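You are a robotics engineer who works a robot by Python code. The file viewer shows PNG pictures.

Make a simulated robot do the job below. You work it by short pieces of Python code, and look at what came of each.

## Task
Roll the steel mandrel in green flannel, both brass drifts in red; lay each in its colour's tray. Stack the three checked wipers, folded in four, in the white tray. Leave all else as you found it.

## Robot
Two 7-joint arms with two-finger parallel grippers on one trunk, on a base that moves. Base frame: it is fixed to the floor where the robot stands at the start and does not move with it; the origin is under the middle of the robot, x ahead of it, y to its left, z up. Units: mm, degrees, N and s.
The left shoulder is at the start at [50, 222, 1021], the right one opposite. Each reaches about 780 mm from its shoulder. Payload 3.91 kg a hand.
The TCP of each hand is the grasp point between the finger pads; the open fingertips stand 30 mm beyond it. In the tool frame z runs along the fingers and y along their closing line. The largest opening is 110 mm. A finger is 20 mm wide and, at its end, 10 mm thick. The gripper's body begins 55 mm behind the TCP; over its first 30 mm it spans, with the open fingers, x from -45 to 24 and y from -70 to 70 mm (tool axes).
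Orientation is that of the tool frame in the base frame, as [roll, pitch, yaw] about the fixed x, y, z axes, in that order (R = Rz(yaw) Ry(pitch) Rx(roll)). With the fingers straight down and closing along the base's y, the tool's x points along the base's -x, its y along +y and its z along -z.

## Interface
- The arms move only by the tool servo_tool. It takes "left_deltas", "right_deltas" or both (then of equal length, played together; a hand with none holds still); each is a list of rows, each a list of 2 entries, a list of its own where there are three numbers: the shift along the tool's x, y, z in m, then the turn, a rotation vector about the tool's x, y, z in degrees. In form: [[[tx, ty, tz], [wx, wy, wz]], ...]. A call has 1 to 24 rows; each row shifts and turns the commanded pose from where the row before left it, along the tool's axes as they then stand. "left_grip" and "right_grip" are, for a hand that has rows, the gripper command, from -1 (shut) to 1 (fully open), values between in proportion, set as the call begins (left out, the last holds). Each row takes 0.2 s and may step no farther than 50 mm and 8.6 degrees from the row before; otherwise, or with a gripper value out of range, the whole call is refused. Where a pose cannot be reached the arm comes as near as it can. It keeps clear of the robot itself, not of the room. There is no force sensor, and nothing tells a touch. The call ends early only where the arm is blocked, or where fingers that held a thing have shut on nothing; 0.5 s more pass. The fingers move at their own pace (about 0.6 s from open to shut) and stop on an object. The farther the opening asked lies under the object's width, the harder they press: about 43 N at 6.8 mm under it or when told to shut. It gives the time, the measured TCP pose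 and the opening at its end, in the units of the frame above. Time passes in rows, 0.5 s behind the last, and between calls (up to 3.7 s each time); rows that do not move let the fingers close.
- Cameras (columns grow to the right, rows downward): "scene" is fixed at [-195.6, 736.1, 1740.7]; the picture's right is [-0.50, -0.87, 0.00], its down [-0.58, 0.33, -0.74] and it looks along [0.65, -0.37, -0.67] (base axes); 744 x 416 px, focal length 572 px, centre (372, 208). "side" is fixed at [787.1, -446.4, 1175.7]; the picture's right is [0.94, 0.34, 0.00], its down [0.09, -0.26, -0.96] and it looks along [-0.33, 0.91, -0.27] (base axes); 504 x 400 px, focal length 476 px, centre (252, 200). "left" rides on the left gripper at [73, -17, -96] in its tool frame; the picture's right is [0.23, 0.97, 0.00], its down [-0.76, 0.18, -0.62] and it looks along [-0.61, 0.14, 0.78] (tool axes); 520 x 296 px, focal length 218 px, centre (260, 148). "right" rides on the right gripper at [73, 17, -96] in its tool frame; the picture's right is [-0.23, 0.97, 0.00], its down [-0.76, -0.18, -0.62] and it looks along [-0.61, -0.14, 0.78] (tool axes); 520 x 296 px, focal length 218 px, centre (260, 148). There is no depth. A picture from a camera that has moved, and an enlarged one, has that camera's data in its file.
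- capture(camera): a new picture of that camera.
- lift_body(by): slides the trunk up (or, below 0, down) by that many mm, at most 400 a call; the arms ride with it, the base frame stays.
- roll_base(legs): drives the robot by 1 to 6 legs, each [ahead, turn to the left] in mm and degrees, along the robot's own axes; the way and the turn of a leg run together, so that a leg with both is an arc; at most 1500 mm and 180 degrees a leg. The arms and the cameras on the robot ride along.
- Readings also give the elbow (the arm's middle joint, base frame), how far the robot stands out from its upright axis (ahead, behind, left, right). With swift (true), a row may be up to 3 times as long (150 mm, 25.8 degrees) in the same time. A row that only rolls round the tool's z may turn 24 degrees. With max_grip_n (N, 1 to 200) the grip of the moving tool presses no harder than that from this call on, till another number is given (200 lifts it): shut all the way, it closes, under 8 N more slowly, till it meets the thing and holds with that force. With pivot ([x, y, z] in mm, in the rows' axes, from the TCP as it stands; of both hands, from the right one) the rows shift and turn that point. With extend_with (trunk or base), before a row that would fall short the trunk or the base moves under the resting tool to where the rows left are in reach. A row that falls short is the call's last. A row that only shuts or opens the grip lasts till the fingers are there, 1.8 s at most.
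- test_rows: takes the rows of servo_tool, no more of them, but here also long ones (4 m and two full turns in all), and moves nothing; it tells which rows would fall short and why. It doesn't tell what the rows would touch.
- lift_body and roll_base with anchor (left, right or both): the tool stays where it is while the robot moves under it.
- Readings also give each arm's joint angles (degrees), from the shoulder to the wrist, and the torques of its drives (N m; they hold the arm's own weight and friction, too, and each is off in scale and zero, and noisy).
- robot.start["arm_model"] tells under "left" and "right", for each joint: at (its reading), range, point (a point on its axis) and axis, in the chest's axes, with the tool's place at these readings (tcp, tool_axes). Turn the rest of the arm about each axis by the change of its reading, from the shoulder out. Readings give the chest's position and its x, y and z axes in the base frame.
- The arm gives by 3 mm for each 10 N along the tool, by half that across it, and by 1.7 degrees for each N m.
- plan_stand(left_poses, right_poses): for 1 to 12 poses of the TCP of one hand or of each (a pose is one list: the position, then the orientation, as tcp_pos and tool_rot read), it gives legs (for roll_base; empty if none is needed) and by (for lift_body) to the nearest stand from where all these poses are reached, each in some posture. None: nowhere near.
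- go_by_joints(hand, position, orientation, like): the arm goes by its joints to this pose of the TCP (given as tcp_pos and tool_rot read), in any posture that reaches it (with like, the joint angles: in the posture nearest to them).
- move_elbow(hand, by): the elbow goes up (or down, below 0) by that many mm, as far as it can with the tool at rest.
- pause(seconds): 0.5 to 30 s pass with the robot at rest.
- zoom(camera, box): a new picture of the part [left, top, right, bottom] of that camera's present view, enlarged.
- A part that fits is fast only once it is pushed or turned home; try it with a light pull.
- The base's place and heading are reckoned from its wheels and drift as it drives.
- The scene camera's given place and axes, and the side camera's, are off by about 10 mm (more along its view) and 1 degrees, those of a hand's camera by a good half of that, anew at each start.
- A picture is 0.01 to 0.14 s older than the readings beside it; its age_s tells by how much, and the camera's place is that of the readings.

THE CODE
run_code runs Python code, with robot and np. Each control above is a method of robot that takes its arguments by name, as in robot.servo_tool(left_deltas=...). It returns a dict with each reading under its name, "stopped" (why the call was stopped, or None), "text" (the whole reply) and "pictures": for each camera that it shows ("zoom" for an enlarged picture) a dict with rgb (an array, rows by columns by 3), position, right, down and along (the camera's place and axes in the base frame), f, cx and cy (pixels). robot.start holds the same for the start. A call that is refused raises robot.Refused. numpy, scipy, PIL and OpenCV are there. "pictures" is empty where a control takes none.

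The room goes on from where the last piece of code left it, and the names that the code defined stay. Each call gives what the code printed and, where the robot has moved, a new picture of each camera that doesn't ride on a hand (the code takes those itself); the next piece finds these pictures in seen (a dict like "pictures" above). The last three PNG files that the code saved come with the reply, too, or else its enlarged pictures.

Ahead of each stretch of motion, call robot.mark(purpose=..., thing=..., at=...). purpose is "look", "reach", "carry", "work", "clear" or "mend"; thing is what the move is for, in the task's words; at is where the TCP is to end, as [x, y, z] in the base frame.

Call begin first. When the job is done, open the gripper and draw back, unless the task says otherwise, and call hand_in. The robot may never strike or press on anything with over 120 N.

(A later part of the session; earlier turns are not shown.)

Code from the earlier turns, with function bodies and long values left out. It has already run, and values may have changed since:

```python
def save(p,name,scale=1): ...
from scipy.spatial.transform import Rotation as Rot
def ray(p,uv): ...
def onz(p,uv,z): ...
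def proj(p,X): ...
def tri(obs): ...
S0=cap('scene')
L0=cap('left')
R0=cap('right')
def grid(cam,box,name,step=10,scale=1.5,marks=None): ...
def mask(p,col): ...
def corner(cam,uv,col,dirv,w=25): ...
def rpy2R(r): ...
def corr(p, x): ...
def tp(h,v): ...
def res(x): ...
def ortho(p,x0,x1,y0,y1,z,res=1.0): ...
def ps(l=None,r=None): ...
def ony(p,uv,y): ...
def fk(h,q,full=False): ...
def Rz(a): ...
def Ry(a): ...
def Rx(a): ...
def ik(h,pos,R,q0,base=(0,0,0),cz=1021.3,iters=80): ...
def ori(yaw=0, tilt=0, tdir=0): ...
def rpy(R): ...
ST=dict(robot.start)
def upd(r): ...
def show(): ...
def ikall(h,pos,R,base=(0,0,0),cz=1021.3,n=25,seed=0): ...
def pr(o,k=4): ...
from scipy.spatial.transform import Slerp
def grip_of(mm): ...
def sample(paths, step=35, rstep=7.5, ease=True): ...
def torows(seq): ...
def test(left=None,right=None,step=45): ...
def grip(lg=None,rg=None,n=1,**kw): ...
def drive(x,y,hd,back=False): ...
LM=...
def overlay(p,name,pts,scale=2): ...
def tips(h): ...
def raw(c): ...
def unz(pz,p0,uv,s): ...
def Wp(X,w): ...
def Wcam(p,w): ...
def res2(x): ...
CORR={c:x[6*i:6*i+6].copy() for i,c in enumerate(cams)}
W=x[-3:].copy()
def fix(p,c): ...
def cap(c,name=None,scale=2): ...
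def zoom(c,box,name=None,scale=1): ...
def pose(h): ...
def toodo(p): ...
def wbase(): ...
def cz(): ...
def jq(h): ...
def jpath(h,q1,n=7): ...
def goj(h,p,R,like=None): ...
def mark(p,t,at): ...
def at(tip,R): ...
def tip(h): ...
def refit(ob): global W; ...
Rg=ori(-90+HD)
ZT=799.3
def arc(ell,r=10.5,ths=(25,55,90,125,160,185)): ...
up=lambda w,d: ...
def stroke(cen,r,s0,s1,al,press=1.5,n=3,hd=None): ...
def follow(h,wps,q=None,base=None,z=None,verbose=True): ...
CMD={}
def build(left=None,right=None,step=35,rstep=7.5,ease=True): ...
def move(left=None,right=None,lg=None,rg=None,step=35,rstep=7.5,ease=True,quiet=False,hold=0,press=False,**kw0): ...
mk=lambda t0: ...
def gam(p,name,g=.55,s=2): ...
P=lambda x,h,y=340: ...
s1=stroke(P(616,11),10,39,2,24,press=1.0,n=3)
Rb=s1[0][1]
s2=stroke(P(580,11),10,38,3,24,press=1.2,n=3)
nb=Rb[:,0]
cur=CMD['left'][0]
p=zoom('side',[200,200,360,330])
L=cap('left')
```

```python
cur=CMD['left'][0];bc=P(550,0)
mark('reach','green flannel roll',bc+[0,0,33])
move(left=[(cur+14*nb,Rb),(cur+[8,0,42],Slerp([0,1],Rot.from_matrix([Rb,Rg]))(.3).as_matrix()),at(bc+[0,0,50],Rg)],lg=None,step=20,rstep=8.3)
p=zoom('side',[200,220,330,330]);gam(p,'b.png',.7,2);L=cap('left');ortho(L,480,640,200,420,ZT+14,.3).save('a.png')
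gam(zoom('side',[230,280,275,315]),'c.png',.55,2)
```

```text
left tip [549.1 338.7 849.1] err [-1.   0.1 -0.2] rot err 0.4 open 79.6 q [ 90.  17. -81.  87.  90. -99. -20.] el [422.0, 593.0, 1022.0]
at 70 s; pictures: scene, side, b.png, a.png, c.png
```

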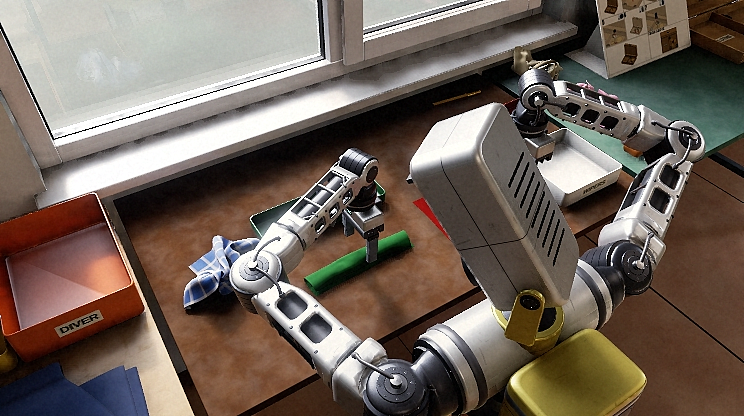

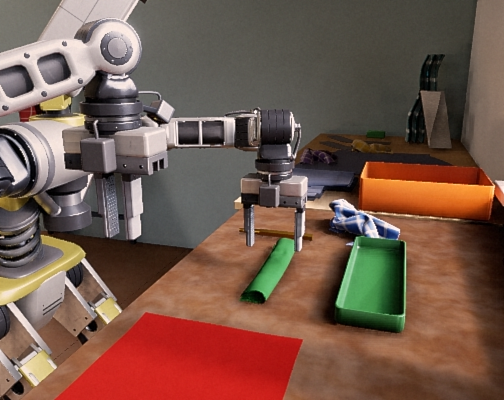

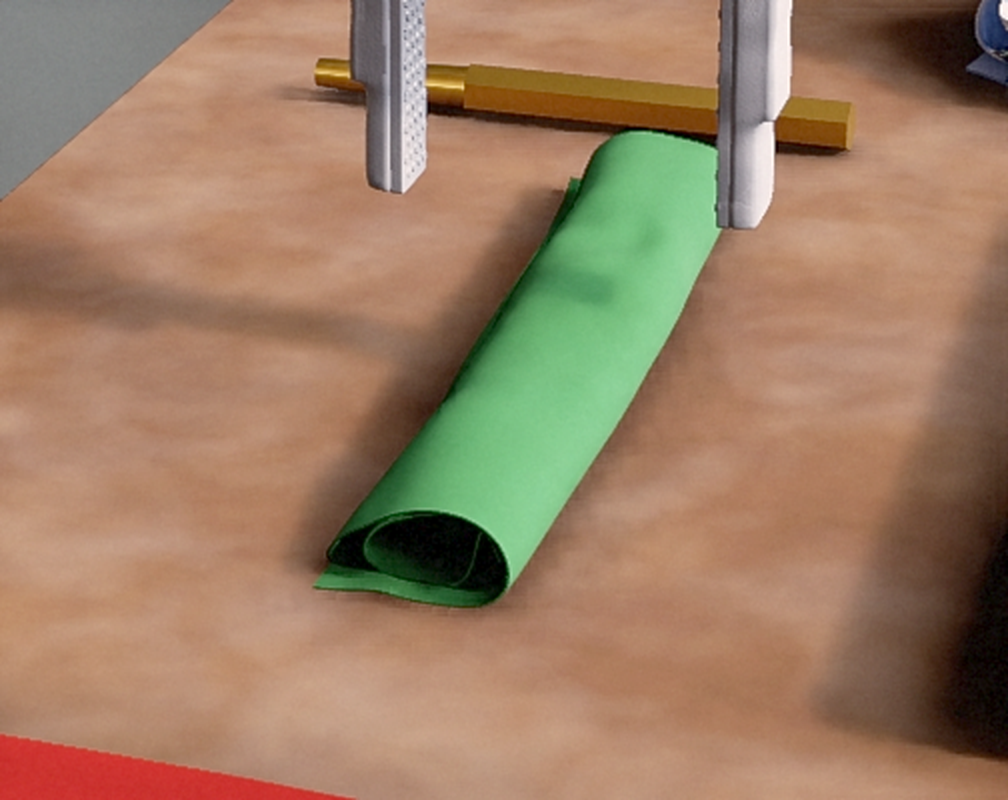

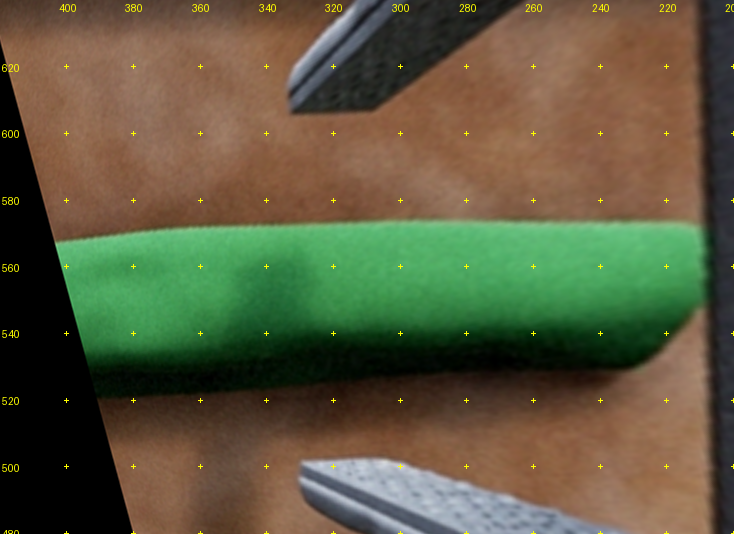

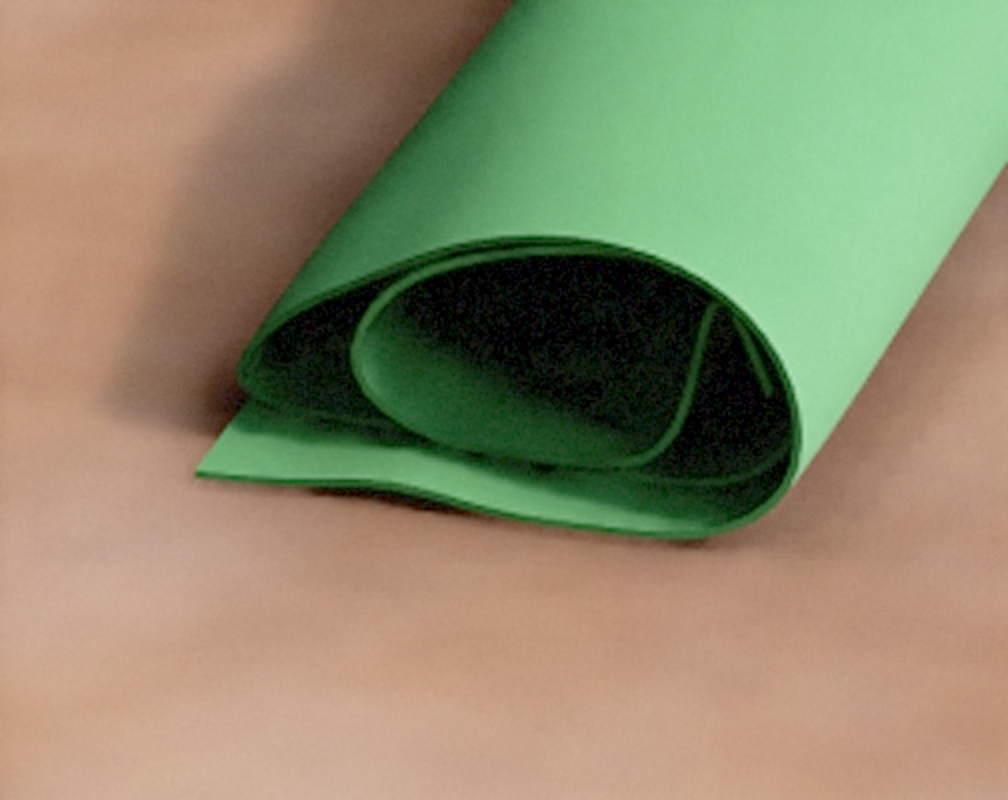

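```python
bc=np.array([548.5,340,ZT])
move(left=[at(bc+[0,0,22],Rg),at(bc+[0,0,2.8],Rg)],lg=58,step=16)
grip(lg=0,max_grip_n=14)
mark('carry','green flannel roll',(738,347,836))
move(left=[at(bc+[4,0,30],Rg),at(bc+[45,4,70],Rg),at(bc+[80,6,78],Rg)],step=22)
p=zoom('side',[230,190,390,330]);gam(p,'b.png',.7,2);gam(zoom('scene',[270,170,430,300]),'c.png',.7,2)
```

```text
left tip [548.1 339.9 802. ] err [-0.2 -0.1 -0.1] rot err 0.4 open 57.6 q [ 86.  18. -83.  87.  86. -95. -21.] el [421.0, 595.0, 997.0]
open 17.8 19.8 None
left tip [628.2 345.7 877.2] err [-0.2 -0.3 -0.1] rot err 0.3 open 17.6 q [  94.    8.  -80.   59.   88. -101.  -39.] el [430.0, 546.0, 1043.0]
at 77 s; pictures: scene, side, b.png, c.png
```

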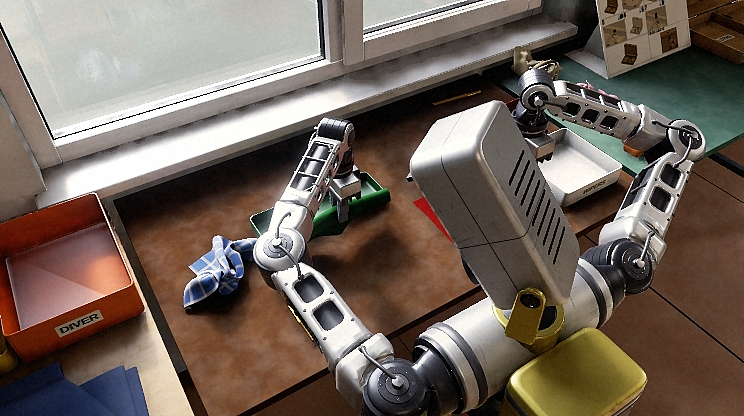

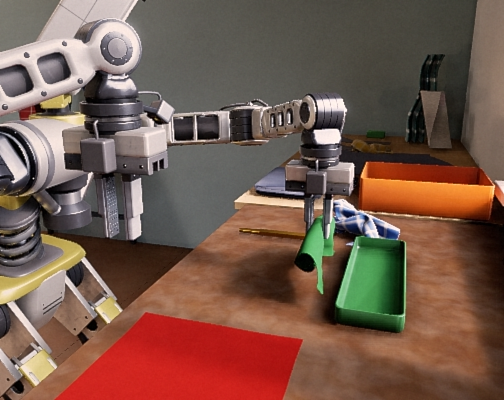

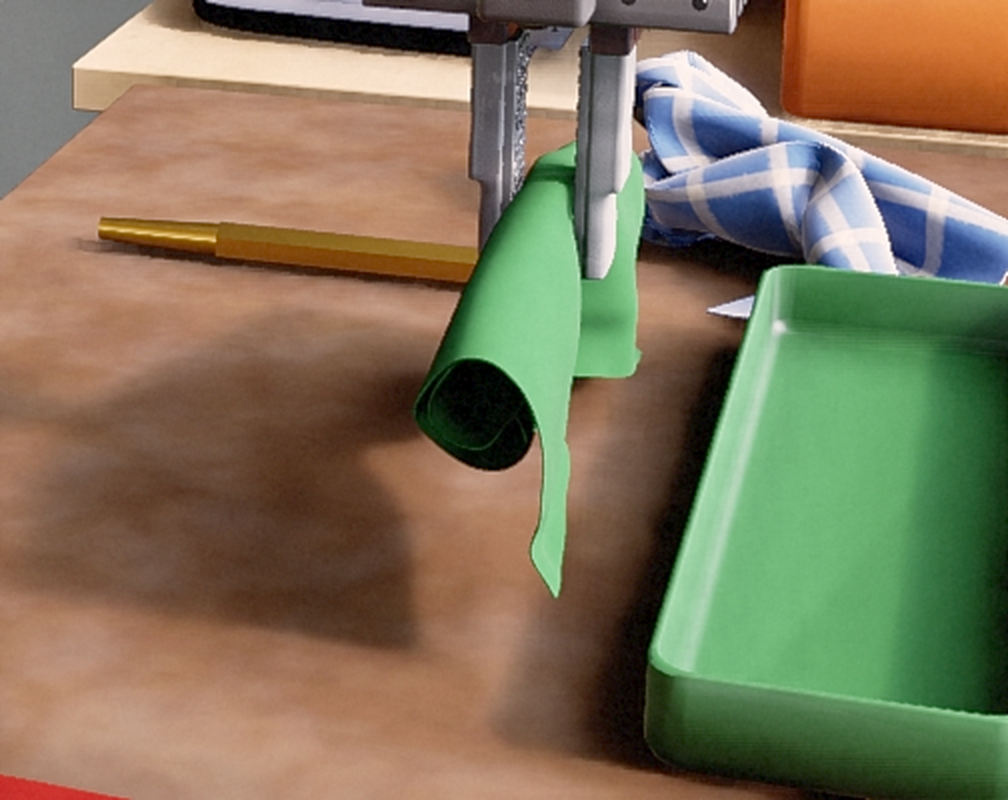

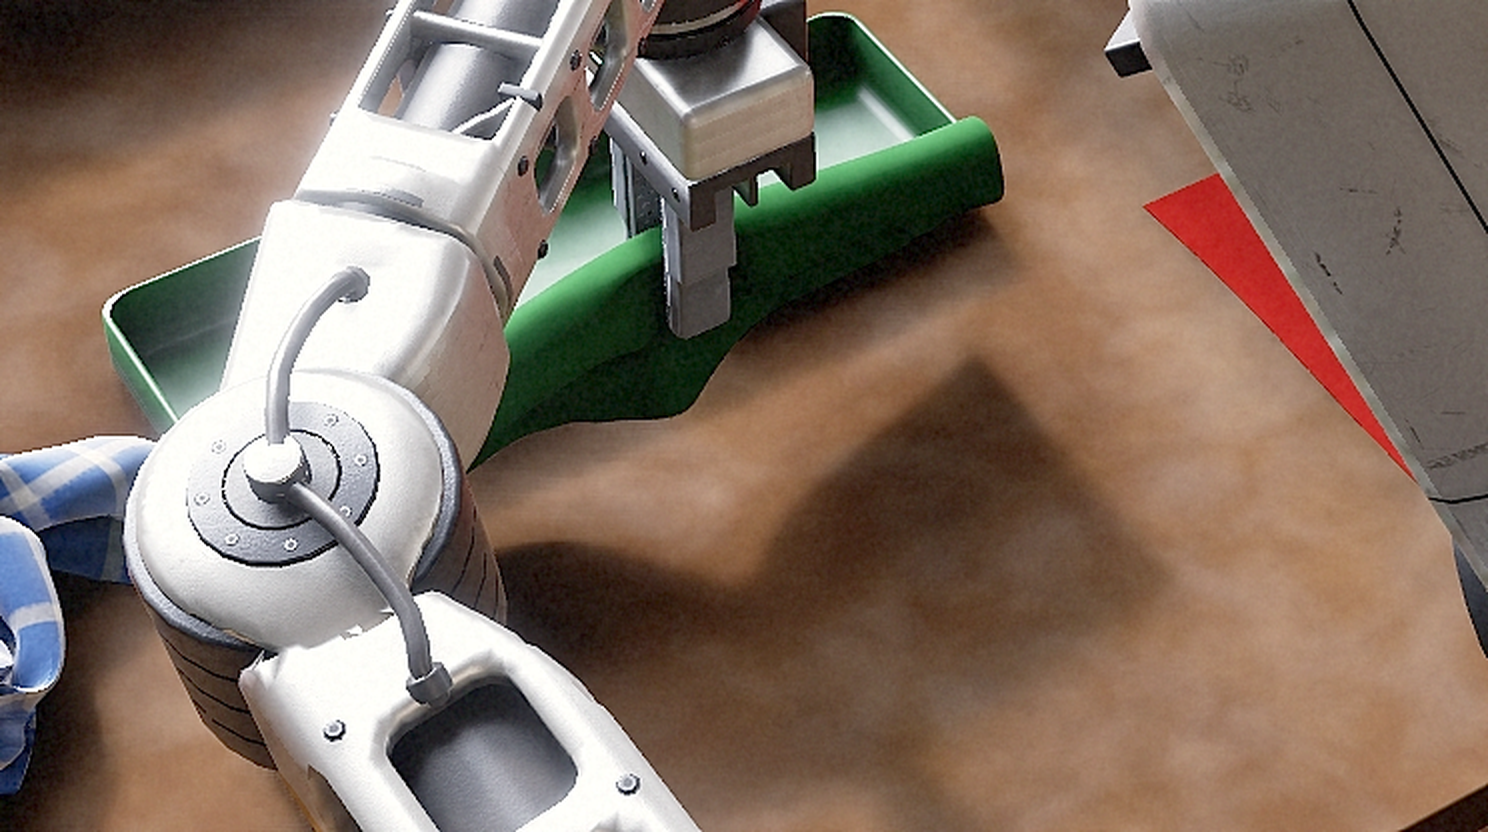

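```python
r=upd(robot.roll_base(legs=[[72,0]]));CMD.clear();show()
Rr=cap('right');overlay(Rr,'a.png',LM);L=cap('left')
TG={'nl':(681.7,502.5,829.5),'fl':(774.8,502.8,829.5),'fr':(787.7,193.8,829.5),'nr':(695.2,189.6,829.5)}
overlay(L,'c.png',TG)
overlay(zoom('side',[280,200,420,330]),'b.png',tips('left'),2)
```

```text
left [699.3 345.4 907. ] [180.   -0.1  91.7] open 17.6 q [  93.7    7.9  -80.    59.6   87.8 -101.   -38.5] el [501.0, 548.0, 1043.0]
right [521.5  19.7 999.5] [-179.9   -0.2   92.2] open 19.8 q [124.3  66.5 -95.6 114.9 -65.9 107.2 -38.7] el [344.0, -189.0, 1096.0]
base [163.2, 294.6, 2.2] chest [163.5, 292.6, 1020.3] t 78.2 stopped None
at 79 s; pictures: scene, side, a.png, c.png, b.png
```

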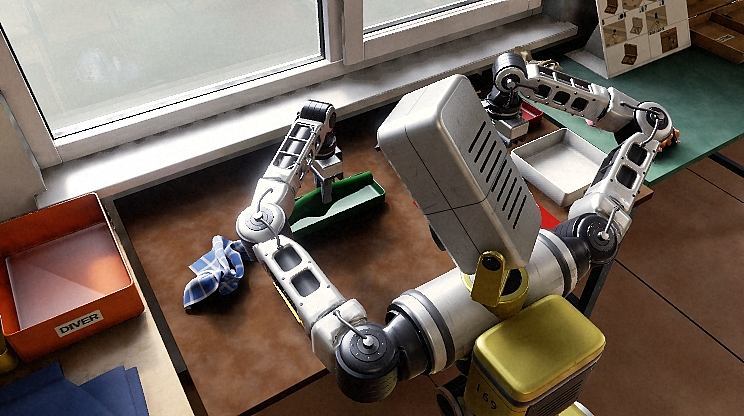

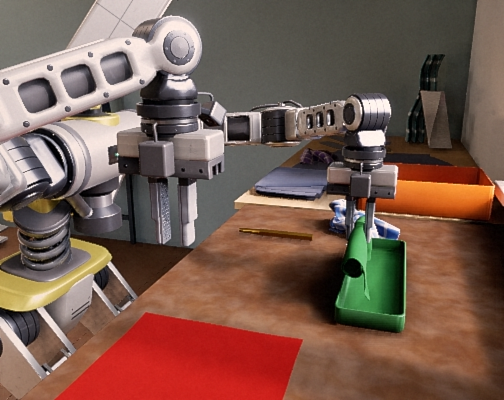

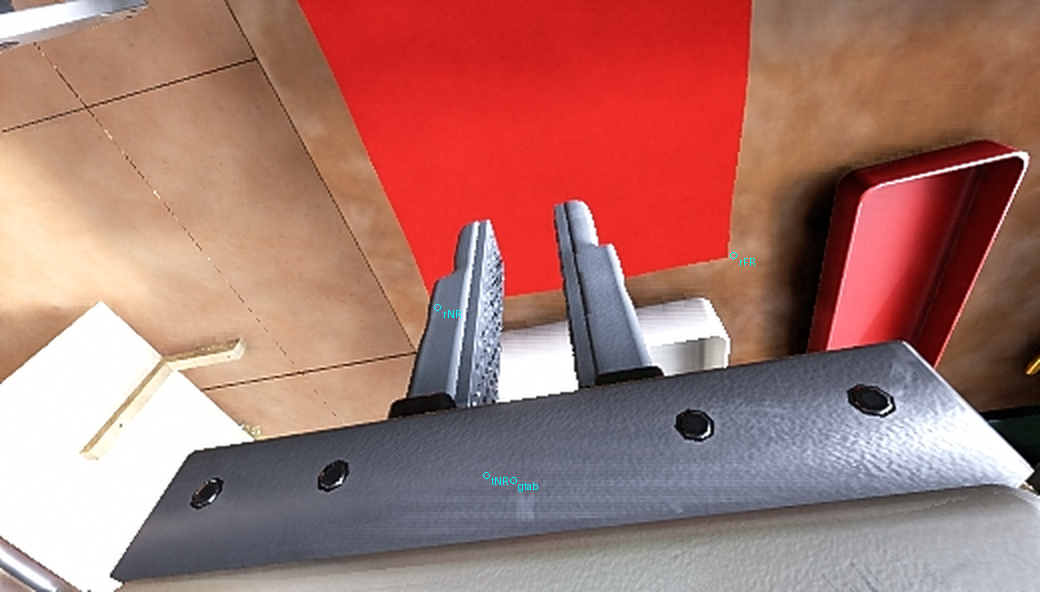

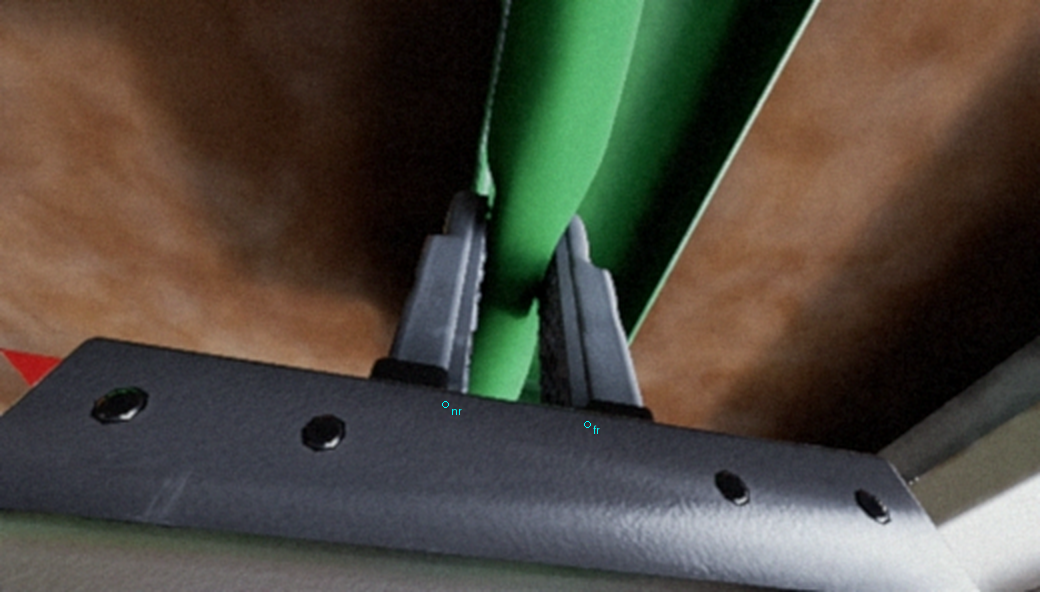

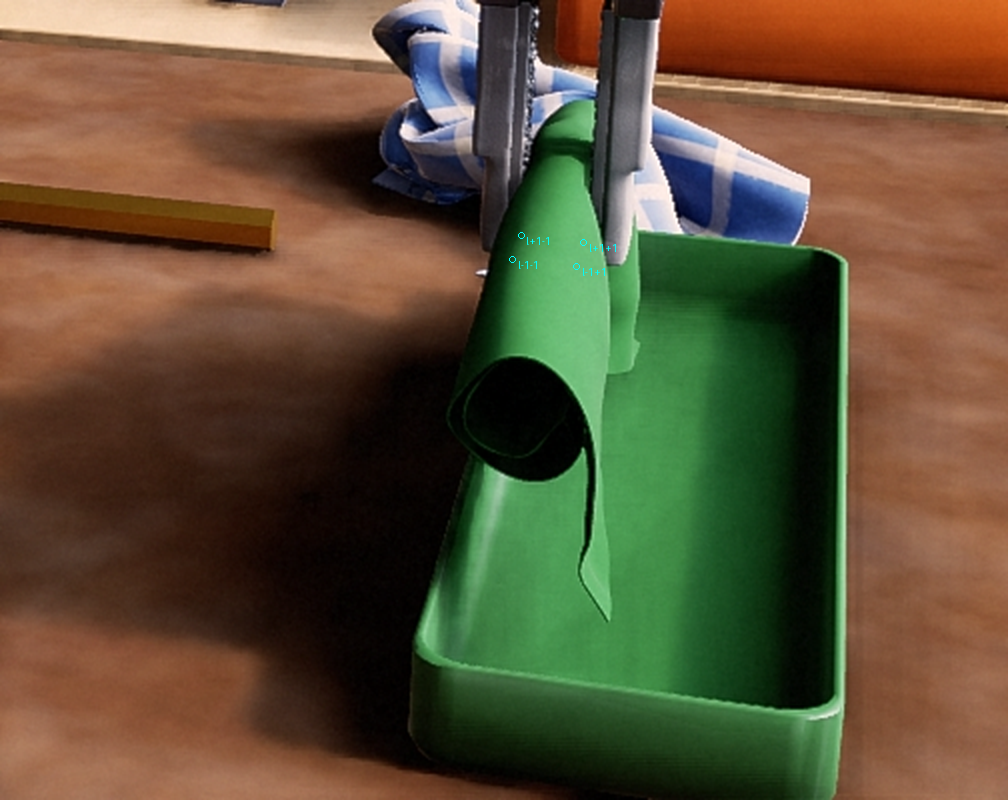

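```python
W[0]+=3
Q=lambda x,h:np.array([x,347,ZT+h])
move(left=[at(Q(696,58),Rg),at(Q(708,42),Rg),at(Q(728,22),Rg),at(Q(741,11),Rg),at(Q(743,7.5),Rg)],step=12,press=True)
gam(zoom('side',[310,220,420,335]),'b.png',.7,2)
```

```text
left tip [742.1 347.2 807.5] err [-0.9  0.1  0.7] rot err 0.3 open 17.6 q [ 88.   1. -82.  43.  83. -94. -49.] el [504.0, 512.0, 1012.0]
at 83 s; pictures: scene, side, b.png
```

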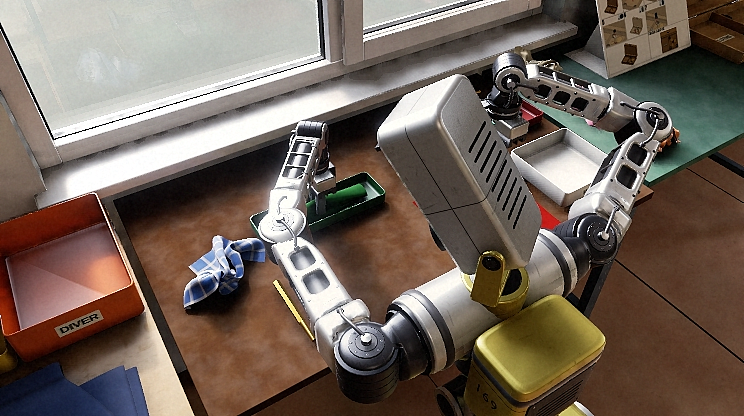

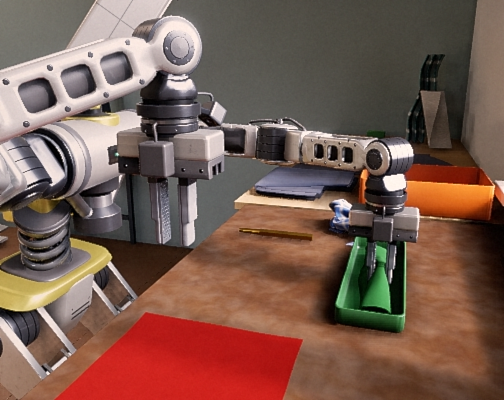

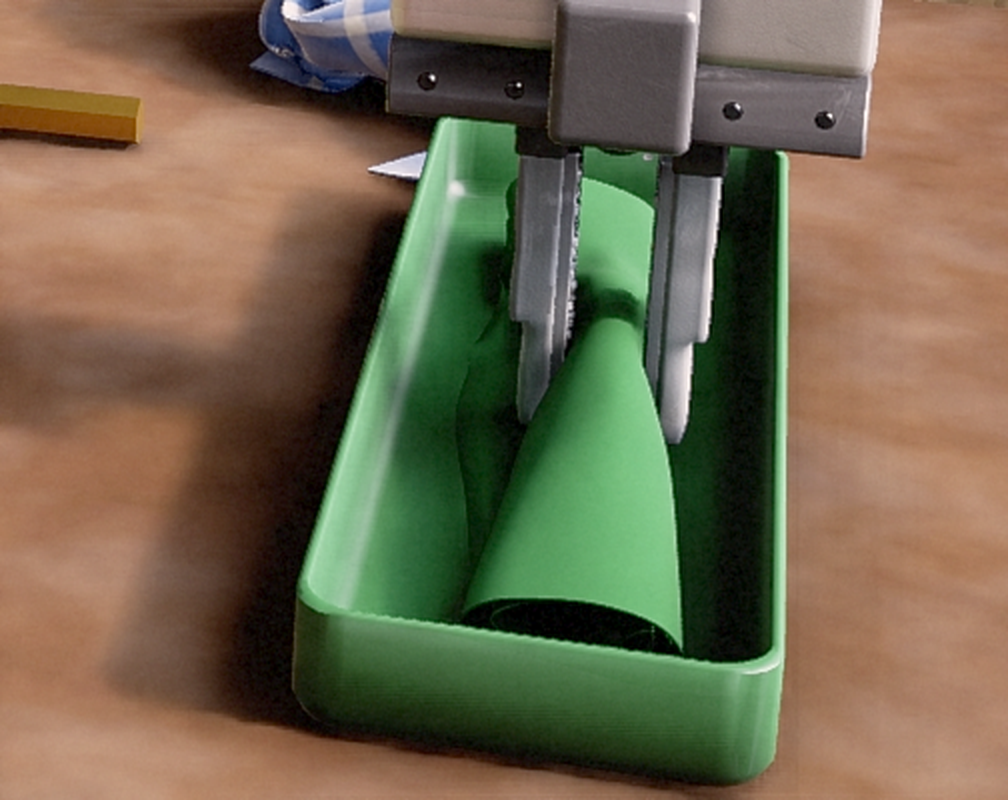

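```python
mark('clear','green flannel roll',Q(742,90))
grip(lg=40,max_grip_n=200)
d1=np.array([507,520,ZT]);Rd1=ori(2.2)
mark('reach','brass drift',d1+[0,0,33])
move(left=[at(Q(742,45),Rg),at(np.array([690,385,ZT+85]),ori(-70)),at(np.array([570,490,ZT+80]),ori(-20)),at(d1+[0,0,50],Rd1)],step=30,rstep=8.3)
L=cap('left');ortho(L,380,640,440,600,ZT+8,.3).save('a.png')
gam(zoom('side',[310,220,420,335]),'b.png',.7,2);gam(zoom('scene',[240,160,400,260]),'c.png',.7,2)
L0c=corr(L0,CORR['left']);S=corr(S0,CORR['scene'])
print('left legs',onz(L0c,(325,38),0),onz(L0c,(346,33),0),'right',onz(corr(R0,CORR['right']),(182,41),0),onz(S,(578,322),0),ST['stands out'])
```

```text
open 39.6 19.8 None
left tip [506.  520.7 849.7] err [-1.1  0.7  0.4] rot err 0.3 open 39.6 q [ 90.  59. -80. 126.  96. -98.  68.] el [366.0, 768.0, 1025.0]
left legs [377.7 709.5   0. ] [337.3 792.3   0. ] right [ 423.  -374.1    0. ] [ 523.3 -549.8    0. ] [400.0, 290.0, 530.0, 550.0]
at 86 s; pictures: scene, side, a.png, b.png, c.png
```

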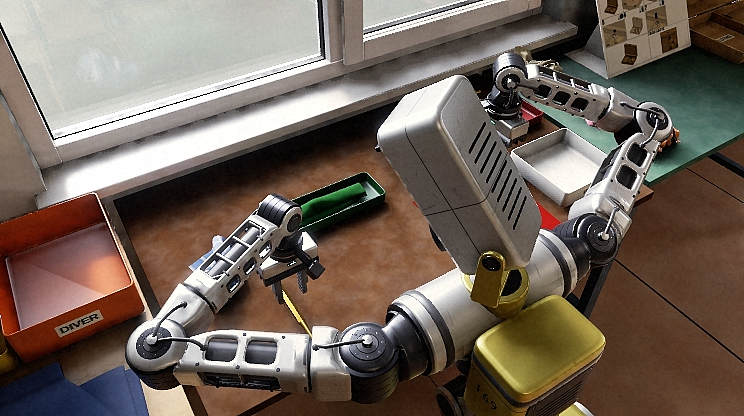

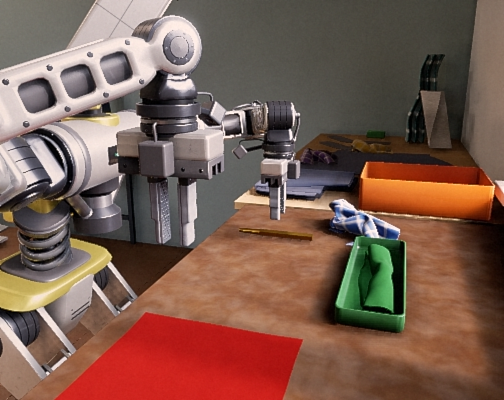

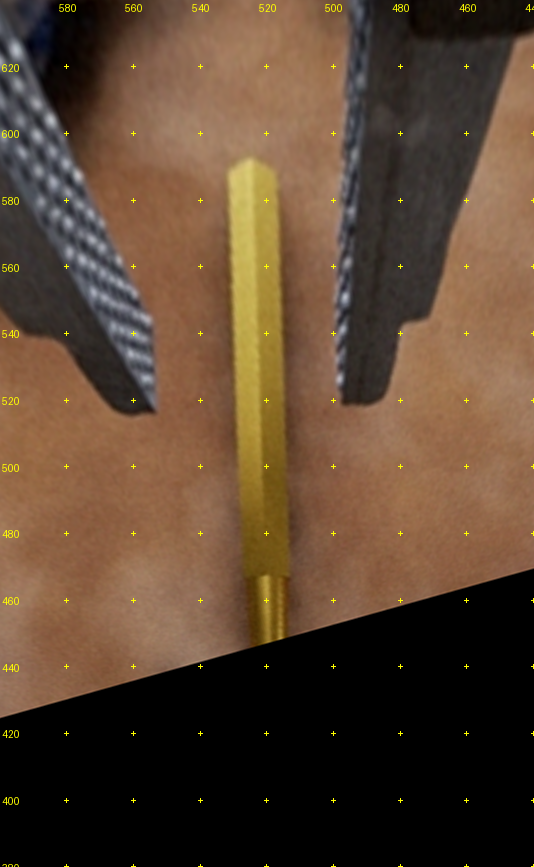

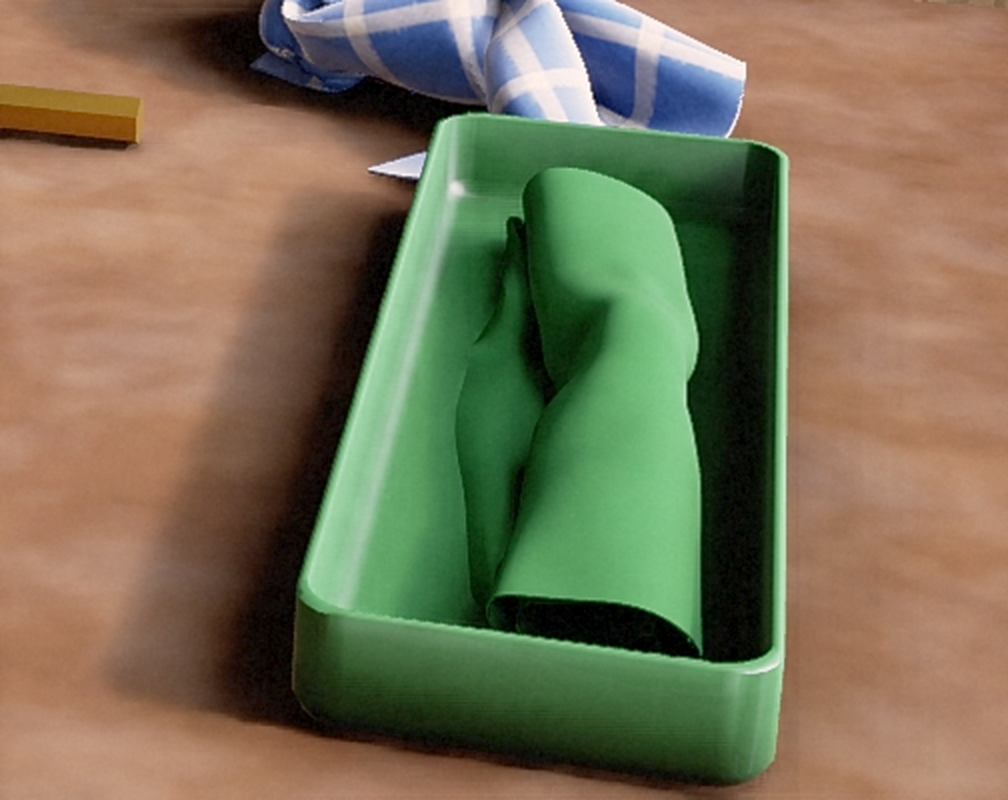

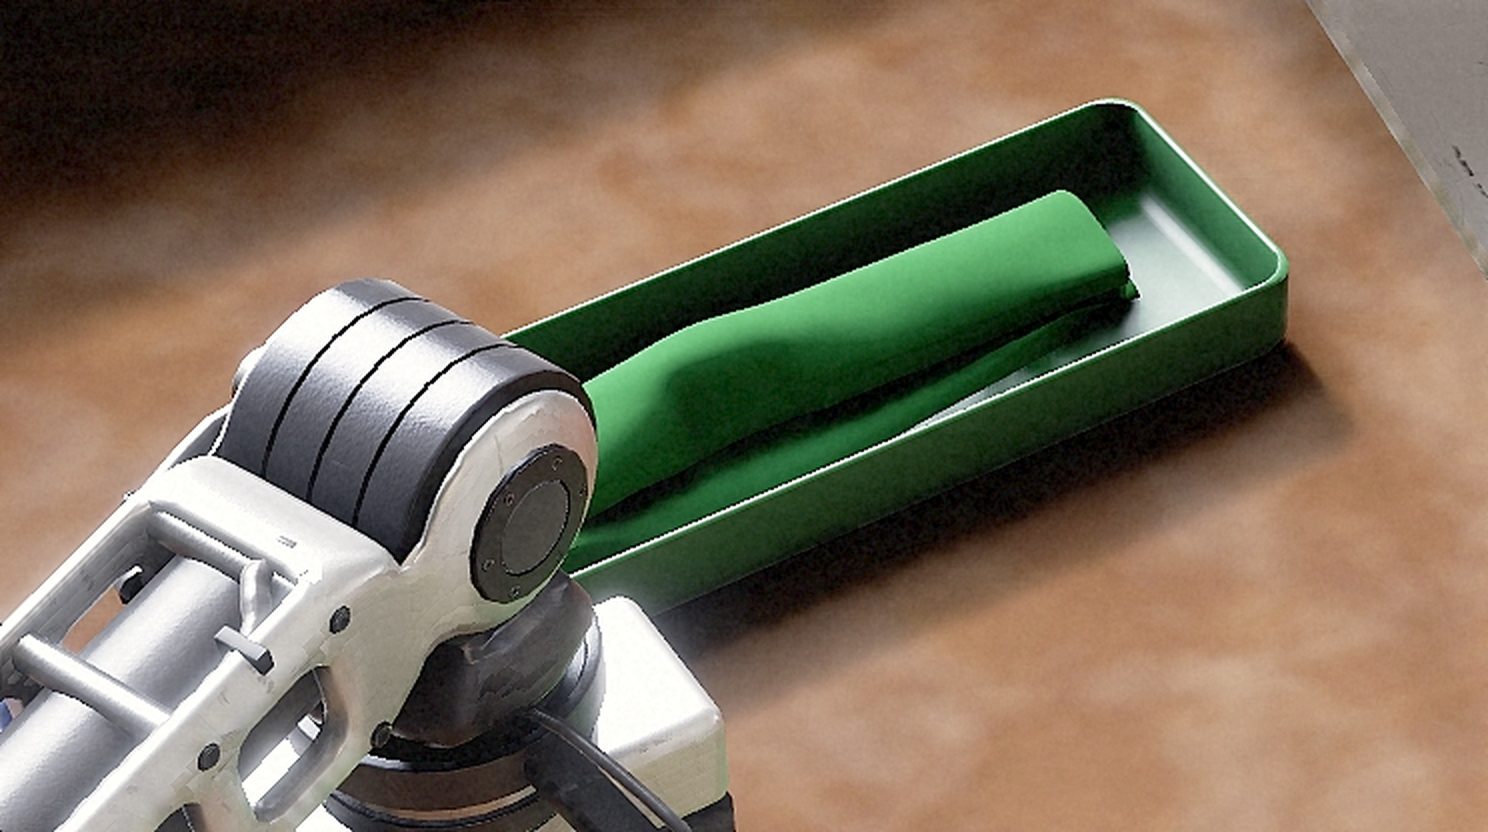

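```python
d1=np.array([507,521,ZT])
move(left=[at(d1+[0,0,20],Rd1),at(d1+[0,0,2.3],Rd1)],step=16)
grip(lg=0)
mark('carry','brass drift',(582,3,834))
move(left=[at(d1+[0,-5,45],Rd1),at(d1+[0,-30,100],ori(-25)),at(np.array([510,440,ZT+125]),ori(-88))],step=30,rstep=8.3)
cap('left','a.png');gam(zoom('side',[440,150,504,260]),'b.png',.7,2)
def ps2(**kw):
    kw={k:[[*[float(v) for v in toodo(p)],*[float(v) for v in rpy(R)]] for p,R in w] for k,w in kw.items()}
    print(robot.plan_stand(**kw)['text'])
ps2(right_poses=[at((980,-232,802),ori(-86,12,4))])
ps2(right_poses=[at((980,-232,802),ori(-86,0,4))])
```

```text
left tip [507.2 520.5 801.7] err [ 0.1 -0.5  0.1] rot err 0.2 open 39.6 q [ 86.  60. -85. 127.  89. -93.  67.] el [363.0, 770.0, 1009.0]
open 15.2 19.8 None
left tip [509.7 439.8 924. ] err [-0.4 -0.3 -0.3] rot err 0.4 open 15.2 q [ 102.   41.  -78.  118.  108. -103.  -10.] el [430.0, 706.0, 1074.0]
legs: [[0.0, -78.7], [382.4, 0.0], [0.0, 138.7]]
by: -100.0
legs: [[0.0, -78.7], [382.4, 0.0], [0.0, 138.7]]
by: -100.0
at 91 s; pictures: scene, side, a.png, b.png
```

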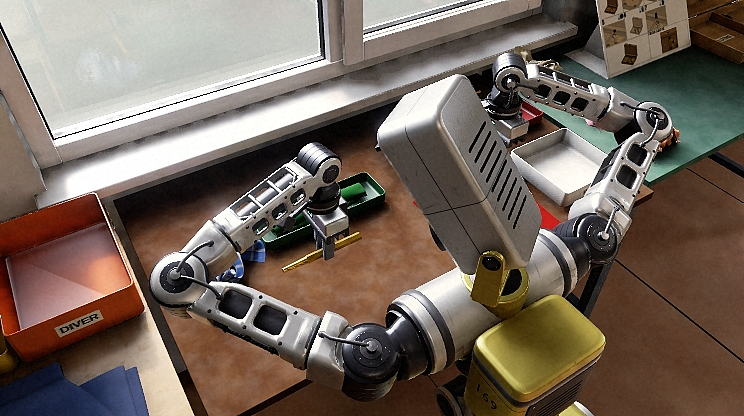

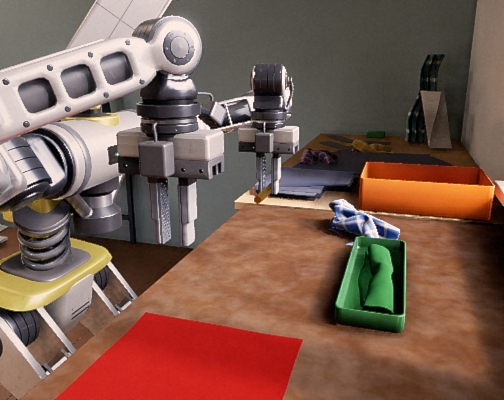

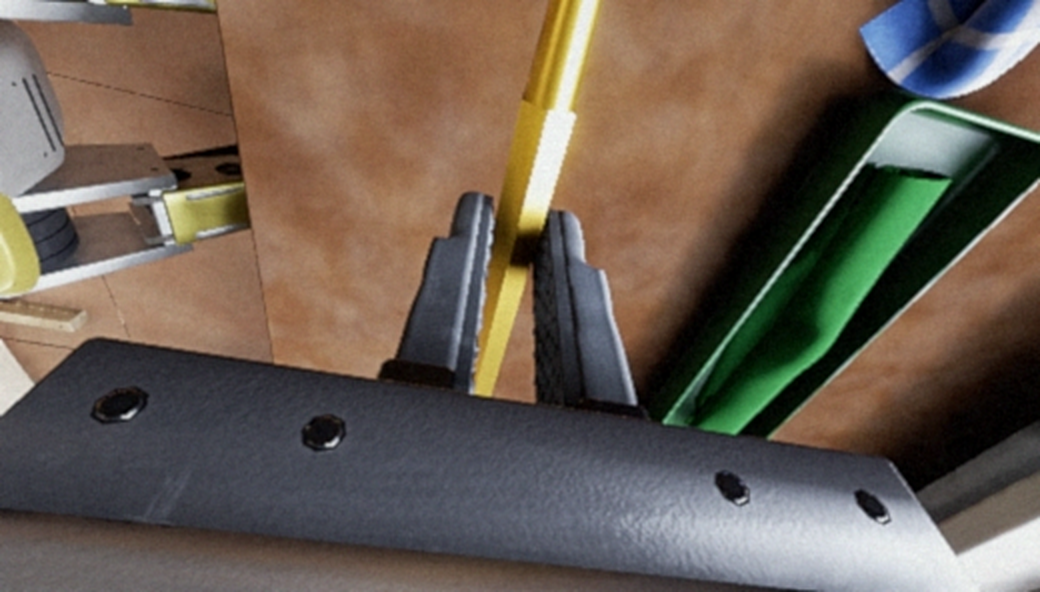

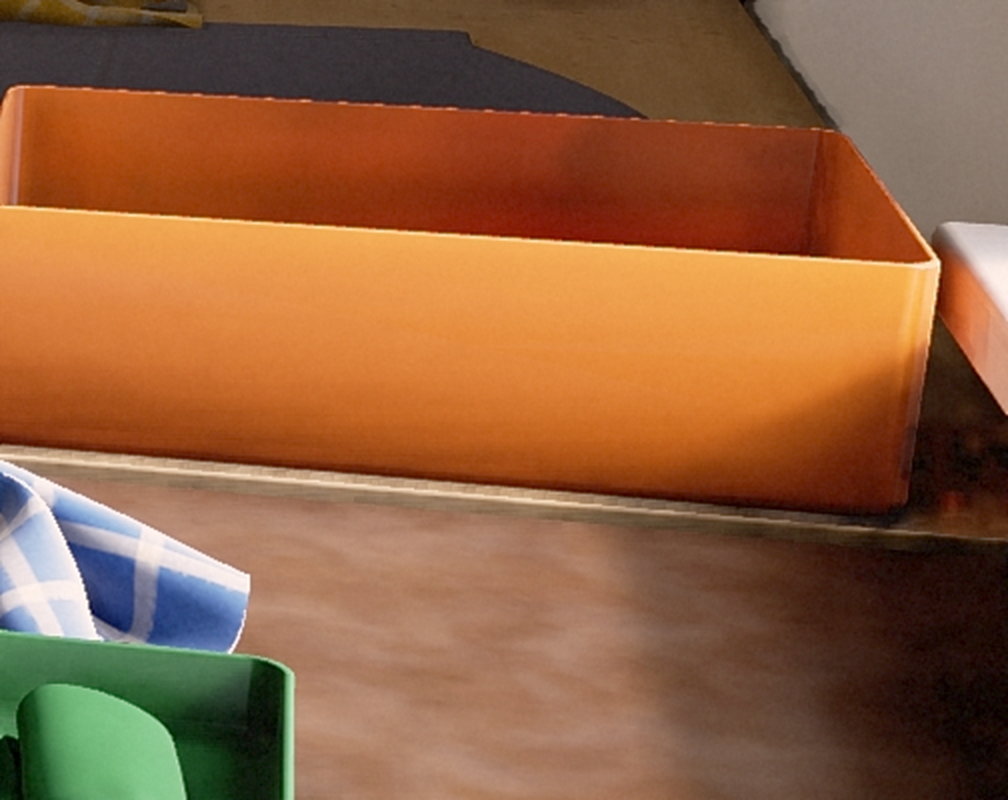

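```python
grid('scene',[20,150,180,240],'a.png',scale=2);grid('scene',[420,20,600,120],'b.png',scale=2)
pz=zoom('side',[440,150,504,260]);D=cap('side')
print([unz(pz,D,uv,2) for uv in [(937,232),(1008,288),(1008,412),(940,305)]])
```

```text
[(494.23604254581187, 181.90585582981674), (503.99808081391984, 189.605491646916), (503.99808081391984, 206.6546852419215), (494.6485230360136, 191.94288109139256)]
at 91 s; pictures: a.png, b.png
```

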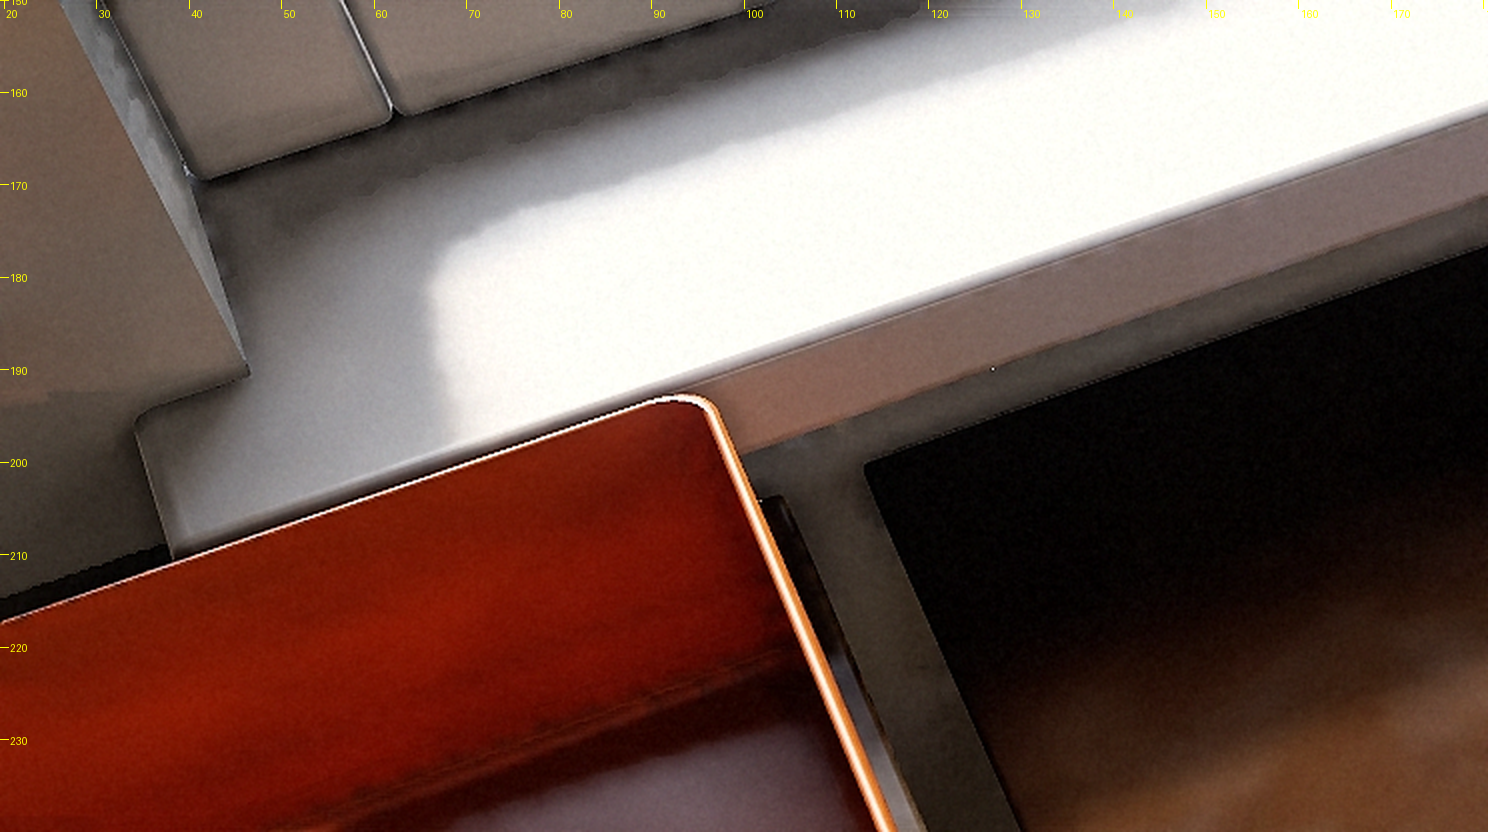

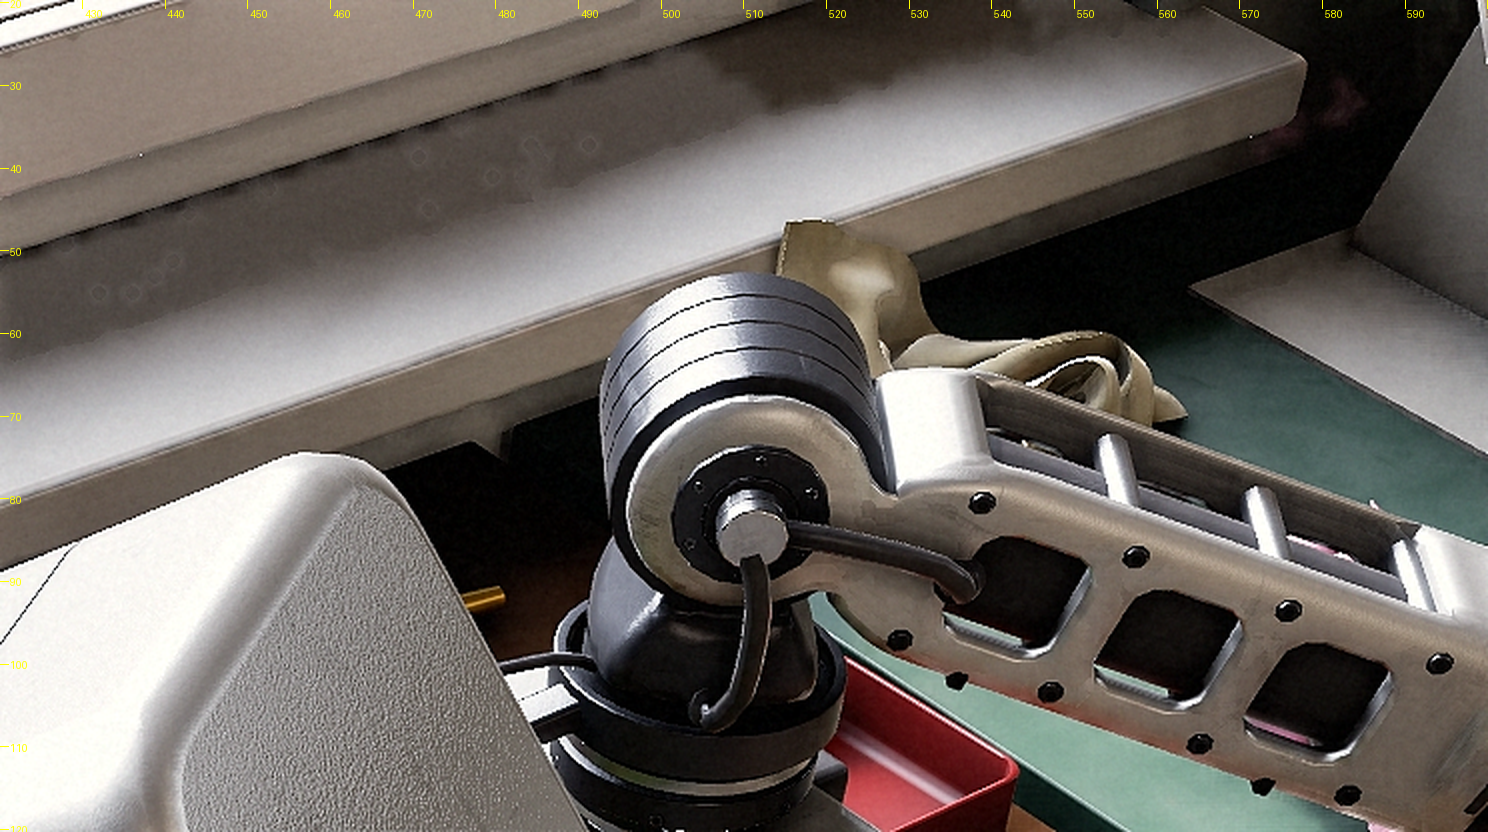

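```python
S=cap('scene')
X,e=tri([(S,(38,210)),(D,(494.3,182))]);print(X,e)
for uv in [(180,161.5),(420,80),(577,26.5)]: print(onz(S,uv,X[2]))
print('low',onz(S,(180,170.5),X[2]-30),onz(S,(114,200),ZT),onz(S,(477,73),ZT))
d2a,d2b=onz(S,(433.8,105),ZT+7.5),onz(S,(480.8,91.7),ZT+7.5);print(d2a,d2b)
for b in [(200,-30,2),(200,-30,20),(180,-30,30),(160,-30,40)]:
    for t in (12,18):
        print(b,t,ik('right',*at((980,-232,804),ori(-93.6,t,-3.6)),[95,20,-95,40,-80,80,-50],b,cz()))
```

```text
[980.7 916.5 875.5] [2.4, 2.4]
[999.2 593.5 875.5]
[1029.1 -128.8  875.5]
[1057.3 -784.   875.5]
low [1004.7  598.9  845.5] [1033.6  765.9  799.3] [1080.7 -389.8  799.3]
[ 984.  -152.9  806.8] [ 973.5 -320.9  806.8]
(200, -30, 2) 12 (array([ 88.8,  -1.1, -99.6,   2. , -80.1,  66.5, -87.6]), 105.0, array([ 554.5, -221.5, 1011.6]))
(200, -30, 2) 18 (array([  83.7,  -17.6,  -92.6,    2. ,  -71.6,   71.1, -115.8]), 394.4, array([ 522.3, -117.8,  982.9]))
(200, -30, 20) 12 (array([ 90.2,  24.3, -99. ,   7.3, -82.7,  73.8, -83.2]), 21.7, array([ 620.8, -206.6, 1015.2]))
(200, -30, 20) 18 (array([ 89.7,  24.4, -96.9,   7.8, -85.4,  70.6, -82.6]), 1.7, array([ 621.2, -224.8, 1016.4]))
(180, -30, 30) 12 (array([ 90.2,  35.8, -97.7,   5.8, -83.3,  75.4, -86.4]), 10.1, array([ 632.1, -215.7, 1019.2]))
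(180, -30, 30) 18 (array([ 91.6,  46.5, -98.7,  27.7, -87.5,  70. , -74.5]), 0.3, array([ 625.4, -262.9, 1023.2]))
(160, -30, 40) 12 (array([ 90.5,  49.7, -98.2,   7.8, -82.7,  75.9, -88.3]), 6.8, array([ 637.8, -198.6, 1019.1]))
(160, -30, 40) 18 (array([ 92.8,  61.5, -99.8,  31.8, -87.5,  69.8, -75.4]), 0.0, array([ 625.3, -258.7, 1024.5]))
at 91 s; pictures: none, as the robot has not moved
```

```python
def drivew(x,y,hd,back=False):
    bx,by,bh=wbase();d=np.hypot(x-bx,y-by);a=np.degrees(np.arctan2(y-by,x-bx))
    if back: a+=180;d=-d
    w=lambda t:(t+180)%360-180
    legs=[[0,w(a-bh)],[d,0],[0,w(hd-a)]];legs=[[float(u),float(v)] for u,v in legs if abs(u)>2 or abs(v)>.7]
    r=upd(robot.roll_base(legs=legs));CMD.clear();print(np.array(legs),r['stopped'],np.array(wbase()));return r
print(ik('right',*at((979,-228,804),ori(-93.6,12,-3.6)),[95,20,-95,40,-80,80,-50],(192,15,40),cz()))
mark('reach','second brass drift',(973,-228,833))
r=drivew(192,15,40,back=True);show()
```

```text
(array([  94.8,   67.8, -100.4,   36. ,  -86.5,   76.2,  -78.2]), 0.0, array([ 645.3, -244.8, 1027.4]))
[[   0.    93.3]
 [-281.7    0. ]
 [   0.   -55.2]] stopped in leg 3: the robot was blocked (the scanner: something stands in the base's way); the commanded pose is now the measured one [193.4  20.3  67.2]
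left [202.7 390.  954.3] [179.9  -0.1 157.4] open 15.2 q [ 102.1   41.3  -78.   118.2  107.7 -103.1  -10.1] el [-74.0, 432.0, 1074.0]
right [588.2 229.3 999.6] [180.   -0.2 157.5] open 19.8 q [124.2  66.4 -95.5 114.8 -66.  107.2 -38.7] el [704.0, -19.0, 1096.0]
base [191.7, 17.3, 67.4] chest [190.9, 17.4, 1020.2] t 102.9 stopped stopped in leg 3: the robot was blocked (the scanner: something stands in the base's way); the commanded pose is now the measured one
at 103 s; pictures: scene, side
```

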